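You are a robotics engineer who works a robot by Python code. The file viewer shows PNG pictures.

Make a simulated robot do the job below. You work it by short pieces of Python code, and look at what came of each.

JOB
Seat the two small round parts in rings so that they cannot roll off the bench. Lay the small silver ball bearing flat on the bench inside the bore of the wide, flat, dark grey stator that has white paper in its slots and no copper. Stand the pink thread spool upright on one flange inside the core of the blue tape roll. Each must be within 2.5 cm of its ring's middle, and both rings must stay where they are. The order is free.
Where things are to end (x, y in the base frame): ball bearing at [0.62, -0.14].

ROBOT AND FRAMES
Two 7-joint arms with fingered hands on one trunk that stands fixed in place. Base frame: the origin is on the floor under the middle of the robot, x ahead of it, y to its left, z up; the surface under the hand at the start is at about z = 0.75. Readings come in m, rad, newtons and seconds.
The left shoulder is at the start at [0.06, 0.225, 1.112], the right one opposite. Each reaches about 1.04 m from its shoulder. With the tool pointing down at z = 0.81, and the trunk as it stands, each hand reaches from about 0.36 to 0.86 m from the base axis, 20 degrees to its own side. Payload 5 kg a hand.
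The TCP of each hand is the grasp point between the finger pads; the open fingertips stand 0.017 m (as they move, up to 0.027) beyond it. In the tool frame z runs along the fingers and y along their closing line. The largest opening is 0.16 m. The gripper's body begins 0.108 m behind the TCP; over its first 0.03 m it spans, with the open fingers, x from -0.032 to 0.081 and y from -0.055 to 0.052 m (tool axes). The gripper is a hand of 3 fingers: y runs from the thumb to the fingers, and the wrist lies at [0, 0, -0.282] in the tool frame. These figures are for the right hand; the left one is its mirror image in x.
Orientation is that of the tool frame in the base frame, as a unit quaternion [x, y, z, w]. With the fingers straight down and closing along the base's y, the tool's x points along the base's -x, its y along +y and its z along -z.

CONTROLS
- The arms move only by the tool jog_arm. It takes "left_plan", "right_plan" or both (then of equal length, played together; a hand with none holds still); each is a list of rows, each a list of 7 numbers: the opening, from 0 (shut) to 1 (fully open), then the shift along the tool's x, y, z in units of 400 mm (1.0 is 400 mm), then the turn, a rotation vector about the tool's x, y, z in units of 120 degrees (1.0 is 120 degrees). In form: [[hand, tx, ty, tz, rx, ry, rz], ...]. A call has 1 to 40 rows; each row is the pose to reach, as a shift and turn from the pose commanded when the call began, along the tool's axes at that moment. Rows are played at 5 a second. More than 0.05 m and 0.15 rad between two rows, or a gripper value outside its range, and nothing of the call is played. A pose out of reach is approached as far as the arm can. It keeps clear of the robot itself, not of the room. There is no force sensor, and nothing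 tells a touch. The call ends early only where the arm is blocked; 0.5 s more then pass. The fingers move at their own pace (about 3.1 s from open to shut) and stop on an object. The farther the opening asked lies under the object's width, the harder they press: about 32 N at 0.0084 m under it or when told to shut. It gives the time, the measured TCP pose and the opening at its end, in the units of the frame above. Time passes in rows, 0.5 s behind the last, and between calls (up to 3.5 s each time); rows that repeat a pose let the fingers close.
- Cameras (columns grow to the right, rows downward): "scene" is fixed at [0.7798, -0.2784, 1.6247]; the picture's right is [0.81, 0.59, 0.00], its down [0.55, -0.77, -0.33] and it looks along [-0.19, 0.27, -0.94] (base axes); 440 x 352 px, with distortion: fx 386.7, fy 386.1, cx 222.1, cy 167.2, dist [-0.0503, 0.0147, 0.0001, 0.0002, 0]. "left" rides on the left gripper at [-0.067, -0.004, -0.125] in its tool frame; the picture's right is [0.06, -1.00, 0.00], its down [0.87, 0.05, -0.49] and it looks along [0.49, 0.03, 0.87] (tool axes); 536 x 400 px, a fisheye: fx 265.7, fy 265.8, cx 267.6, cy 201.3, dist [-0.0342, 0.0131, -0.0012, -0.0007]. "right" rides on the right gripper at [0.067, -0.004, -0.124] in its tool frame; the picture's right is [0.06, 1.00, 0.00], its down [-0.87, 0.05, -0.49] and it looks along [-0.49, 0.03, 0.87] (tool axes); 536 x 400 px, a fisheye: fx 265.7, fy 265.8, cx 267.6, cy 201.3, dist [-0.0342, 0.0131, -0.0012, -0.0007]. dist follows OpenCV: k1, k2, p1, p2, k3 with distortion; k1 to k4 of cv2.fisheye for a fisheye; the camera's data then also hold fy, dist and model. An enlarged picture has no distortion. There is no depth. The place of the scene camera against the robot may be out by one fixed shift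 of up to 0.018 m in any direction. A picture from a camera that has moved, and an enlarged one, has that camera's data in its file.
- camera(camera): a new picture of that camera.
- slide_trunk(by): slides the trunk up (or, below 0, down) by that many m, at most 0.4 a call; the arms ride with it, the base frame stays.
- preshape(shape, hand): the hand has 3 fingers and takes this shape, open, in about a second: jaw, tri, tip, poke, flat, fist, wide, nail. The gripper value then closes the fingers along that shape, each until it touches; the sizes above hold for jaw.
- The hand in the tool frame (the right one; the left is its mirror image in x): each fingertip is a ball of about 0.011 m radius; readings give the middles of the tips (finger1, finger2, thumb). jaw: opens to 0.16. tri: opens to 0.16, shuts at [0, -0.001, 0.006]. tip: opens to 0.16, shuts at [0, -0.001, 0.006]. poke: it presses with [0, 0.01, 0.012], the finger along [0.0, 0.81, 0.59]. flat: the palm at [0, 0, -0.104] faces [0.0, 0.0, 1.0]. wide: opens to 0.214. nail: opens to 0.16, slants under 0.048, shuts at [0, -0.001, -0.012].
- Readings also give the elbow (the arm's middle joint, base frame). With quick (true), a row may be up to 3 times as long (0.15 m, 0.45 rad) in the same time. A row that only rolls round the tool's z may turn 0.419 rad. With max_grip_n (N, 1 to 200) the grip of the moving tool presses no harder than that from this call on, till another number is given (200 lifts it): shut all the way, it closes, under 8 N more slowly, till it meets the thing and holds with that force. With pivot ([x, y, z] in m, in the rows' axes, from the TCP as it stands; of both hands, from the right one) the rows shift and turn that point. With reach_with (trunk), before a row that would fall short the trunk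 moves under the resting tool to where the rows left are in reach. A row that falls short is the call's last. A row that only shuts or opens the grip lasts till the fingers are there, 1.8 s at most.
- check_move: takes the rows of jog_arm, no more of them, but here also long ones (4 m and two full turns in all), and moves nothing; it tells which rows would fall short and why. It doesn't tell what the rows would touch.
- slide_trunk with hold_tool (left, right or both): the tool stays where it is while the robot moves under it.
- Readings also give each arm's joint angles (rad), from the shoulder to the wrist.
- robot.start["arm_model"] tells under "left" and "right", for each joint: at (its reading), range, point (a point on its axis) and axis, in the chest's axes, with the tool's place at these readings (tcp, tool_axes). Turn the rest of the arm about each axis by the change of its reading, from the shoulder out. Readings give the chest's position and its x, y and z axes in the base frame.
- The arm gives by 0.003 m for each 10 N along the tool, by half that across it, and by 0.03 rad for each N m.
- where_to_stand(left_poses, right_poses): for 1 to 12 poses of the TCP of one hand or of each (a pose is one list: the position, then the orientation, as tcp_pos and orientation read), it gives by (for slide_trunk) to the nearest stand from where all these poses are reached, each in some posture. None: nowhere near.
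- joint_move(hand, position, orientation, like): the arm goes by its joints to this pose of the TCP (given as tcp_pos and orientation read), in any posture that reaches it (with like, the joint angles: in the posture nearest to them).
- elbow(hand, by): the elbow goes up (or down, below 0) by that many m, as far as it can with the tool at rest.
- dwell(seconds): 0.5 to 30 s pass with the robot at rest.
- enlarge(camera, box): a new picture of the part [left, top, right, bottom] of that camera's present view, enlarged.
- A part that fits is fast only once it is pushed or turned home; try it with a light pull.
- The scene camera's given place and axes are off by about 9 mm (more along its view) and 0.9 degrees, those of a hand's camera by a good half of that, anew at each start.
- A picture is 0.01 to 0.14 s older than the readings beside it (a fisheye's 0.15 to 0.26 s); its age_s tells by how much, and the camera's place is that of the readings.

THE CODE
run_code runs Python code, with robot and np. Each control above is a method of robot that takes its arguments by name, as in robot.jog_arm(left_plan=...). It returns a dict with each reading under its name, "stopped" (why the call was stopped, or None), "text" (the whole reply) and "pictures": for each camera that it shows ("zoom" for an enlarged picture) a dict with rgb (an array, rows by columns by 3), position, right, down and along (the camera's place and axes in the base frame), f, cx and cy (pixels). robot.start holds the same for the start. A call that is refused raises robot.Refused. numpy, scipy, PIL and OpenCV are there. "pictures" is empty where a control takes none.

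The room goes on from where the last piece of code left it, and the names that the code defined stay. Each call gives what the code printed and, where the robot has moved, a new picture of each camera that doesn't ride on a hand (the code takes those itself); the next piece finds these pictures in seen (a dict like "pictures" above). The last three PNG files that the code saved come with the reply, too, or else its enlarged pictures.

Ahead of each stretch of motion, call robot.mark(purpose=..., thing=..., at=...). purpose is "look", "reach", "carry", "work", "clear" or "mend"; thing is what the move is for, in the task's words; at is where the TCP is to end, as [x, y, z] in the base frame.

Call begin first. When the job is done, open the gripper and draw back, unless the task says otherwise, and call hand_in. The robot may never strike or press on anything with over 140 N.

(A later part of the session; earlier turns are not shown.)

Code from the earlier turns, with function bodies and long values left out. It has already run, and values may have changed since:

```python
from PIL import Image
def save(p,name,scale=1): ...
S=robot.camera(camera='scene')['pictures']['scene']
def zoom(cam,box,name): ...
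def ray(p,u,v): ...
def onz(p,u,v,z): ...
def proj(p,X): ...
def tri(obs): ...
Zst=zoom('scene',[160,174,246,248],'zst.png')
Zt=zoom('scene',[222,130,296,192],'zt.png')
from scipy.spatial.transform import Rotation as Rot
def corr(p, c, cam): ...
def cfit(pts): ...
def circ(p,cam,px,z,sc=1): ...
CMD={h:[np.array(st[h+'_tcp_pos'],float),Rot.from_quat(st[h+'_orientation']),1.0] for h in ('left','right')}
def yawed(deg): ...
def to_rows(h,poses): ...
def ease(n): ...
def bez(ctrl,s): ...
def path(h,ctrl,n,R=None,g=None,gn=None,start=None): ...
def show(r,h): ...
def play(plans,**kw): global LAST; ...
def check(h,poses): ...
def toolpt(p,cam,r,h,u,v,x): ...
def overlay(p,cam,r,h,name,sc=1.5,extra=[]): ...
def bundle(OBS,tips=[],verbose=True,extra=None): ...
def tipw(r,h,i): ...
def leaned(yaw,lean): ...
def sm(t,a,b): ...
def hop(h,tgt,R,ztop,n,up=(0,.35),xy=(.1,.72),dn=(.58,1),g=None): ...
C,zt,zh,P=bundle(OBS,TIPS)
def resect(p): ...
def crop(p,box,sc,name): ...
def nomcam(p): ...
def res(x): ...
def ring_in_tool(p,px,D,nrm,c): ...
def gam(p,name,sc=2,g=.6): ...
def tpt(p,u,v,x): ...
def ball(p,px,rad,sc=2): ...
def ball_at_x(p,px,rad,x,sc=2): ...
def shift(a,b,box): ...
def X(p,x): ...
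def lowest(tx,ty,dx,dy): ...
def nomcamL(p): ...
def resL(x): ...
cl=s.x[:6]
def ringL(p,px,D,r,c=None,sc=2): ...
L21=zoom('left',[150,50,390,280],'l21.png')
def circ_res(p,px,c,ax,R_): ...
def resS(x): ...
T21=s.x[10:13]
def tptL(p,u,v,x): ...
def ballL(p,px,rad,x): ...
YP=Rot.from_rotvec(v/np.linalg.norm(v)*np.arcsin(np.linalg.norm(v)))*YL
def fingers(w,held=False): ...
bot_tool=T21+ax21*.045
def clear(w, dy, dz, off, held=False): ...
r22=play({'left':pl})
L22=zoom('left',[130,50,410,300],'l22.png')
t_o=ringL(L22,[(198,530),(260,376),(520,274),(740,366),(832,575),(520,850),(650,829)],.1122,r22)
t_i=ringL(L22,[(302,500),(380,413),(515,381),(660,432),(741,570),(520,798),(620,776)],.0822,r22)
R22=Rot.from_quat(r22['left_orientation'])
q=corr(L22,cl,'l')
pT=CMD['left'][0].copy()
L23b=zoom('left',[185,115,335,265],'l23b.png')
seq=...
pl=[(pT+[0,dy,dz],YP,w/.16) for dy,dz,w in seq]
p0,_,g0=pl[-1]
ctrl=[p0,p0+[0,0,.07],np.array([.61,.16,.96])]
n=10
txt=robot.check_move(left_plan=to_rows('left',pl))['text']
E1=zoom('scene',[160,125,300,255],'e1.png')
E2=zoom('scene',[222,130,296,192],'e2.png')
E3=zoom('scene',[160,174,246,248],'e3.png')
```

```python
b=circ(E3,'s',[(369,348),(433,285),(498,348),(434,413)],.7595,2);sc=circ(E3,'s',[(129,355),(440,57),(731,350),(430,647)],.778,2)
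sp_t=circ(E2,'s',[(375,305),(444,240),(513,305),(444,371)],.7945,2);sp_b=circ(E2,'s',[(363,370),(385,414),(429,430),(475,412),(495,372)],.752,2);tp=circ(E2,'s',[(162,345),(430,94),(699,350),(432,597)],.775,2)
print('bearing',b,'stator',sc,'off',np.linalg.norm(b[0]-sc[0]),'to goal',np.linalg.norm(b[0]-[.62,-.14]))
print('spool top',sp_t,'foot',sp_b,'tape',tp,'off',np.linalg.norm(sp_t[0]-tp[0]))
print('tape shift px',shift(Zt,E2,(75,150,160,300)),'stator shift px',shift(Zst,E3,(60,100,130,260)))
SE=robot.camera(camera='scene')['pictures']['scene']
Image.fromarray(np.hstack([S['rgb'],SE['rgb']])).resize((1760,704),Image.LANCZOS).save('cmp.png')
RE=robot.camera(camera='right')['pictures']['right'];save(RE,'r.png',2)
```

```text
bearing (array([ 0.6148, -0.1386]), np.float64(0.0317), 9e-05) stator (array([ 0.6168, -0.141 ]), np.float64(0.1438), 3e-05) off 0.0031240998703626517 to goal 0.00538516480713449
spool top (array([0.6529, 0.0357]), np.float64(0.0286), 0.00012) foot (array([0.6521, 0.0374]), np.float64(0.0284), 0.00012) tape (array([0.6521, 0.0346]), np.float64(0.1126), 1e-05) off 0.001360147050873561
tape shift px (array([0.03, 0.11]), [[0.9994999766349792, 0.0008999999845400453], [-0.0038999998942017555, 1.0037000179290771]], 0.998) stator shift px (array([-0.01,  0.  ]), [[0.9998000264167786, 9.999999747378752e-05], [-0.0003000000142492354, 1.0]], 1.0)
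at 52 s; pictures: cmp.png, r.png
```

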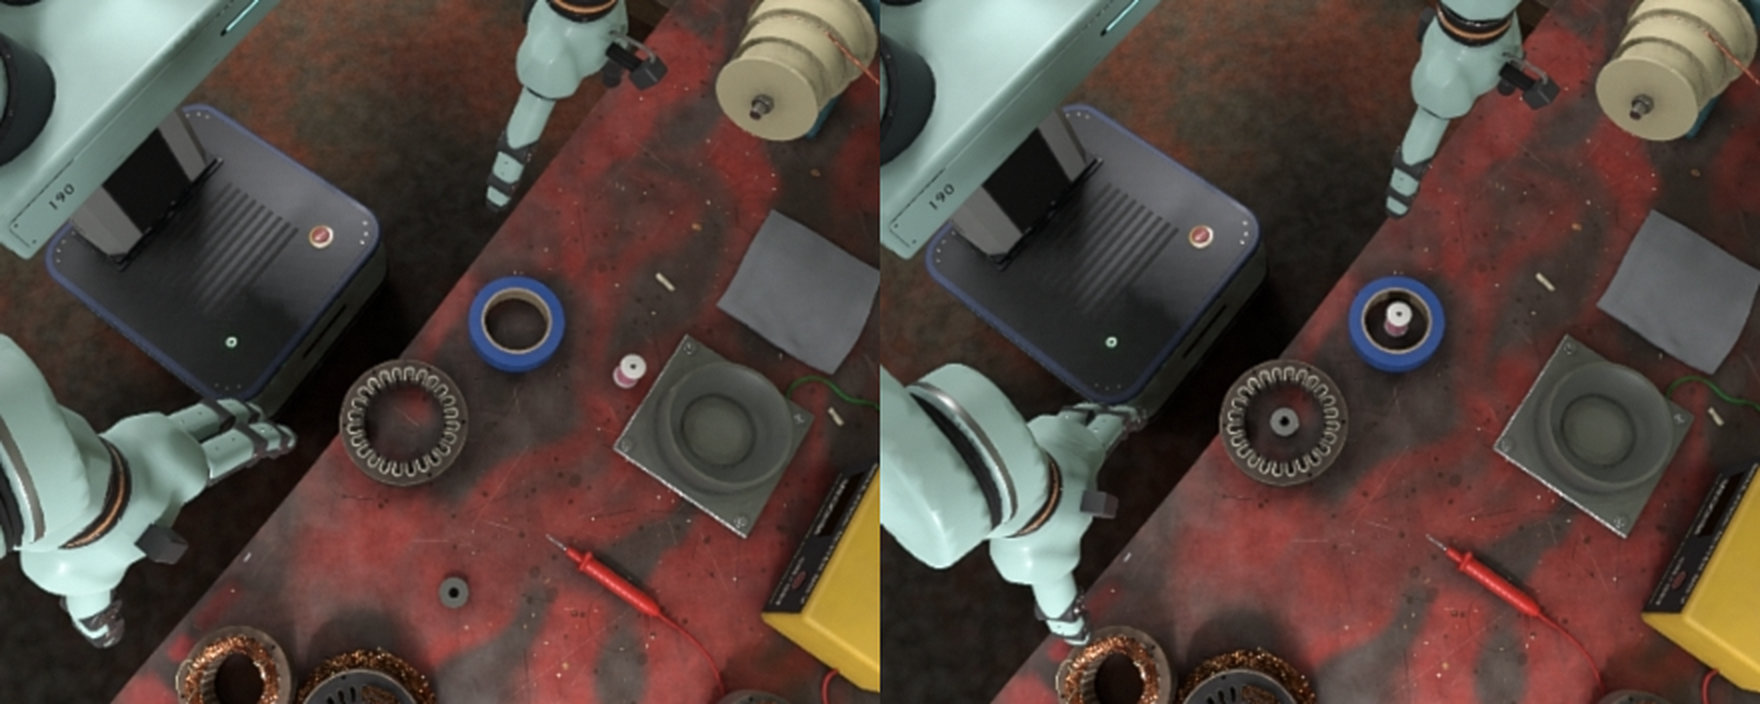

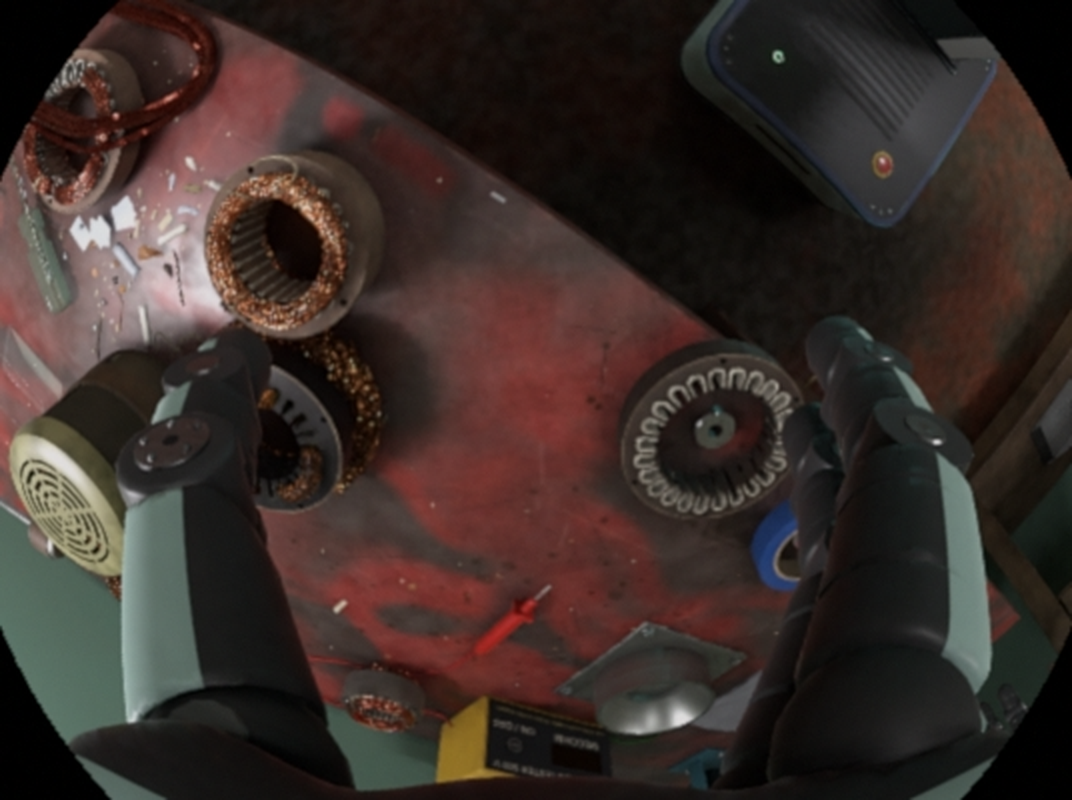

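Request:
hand_in()

```text
Handed in.
```

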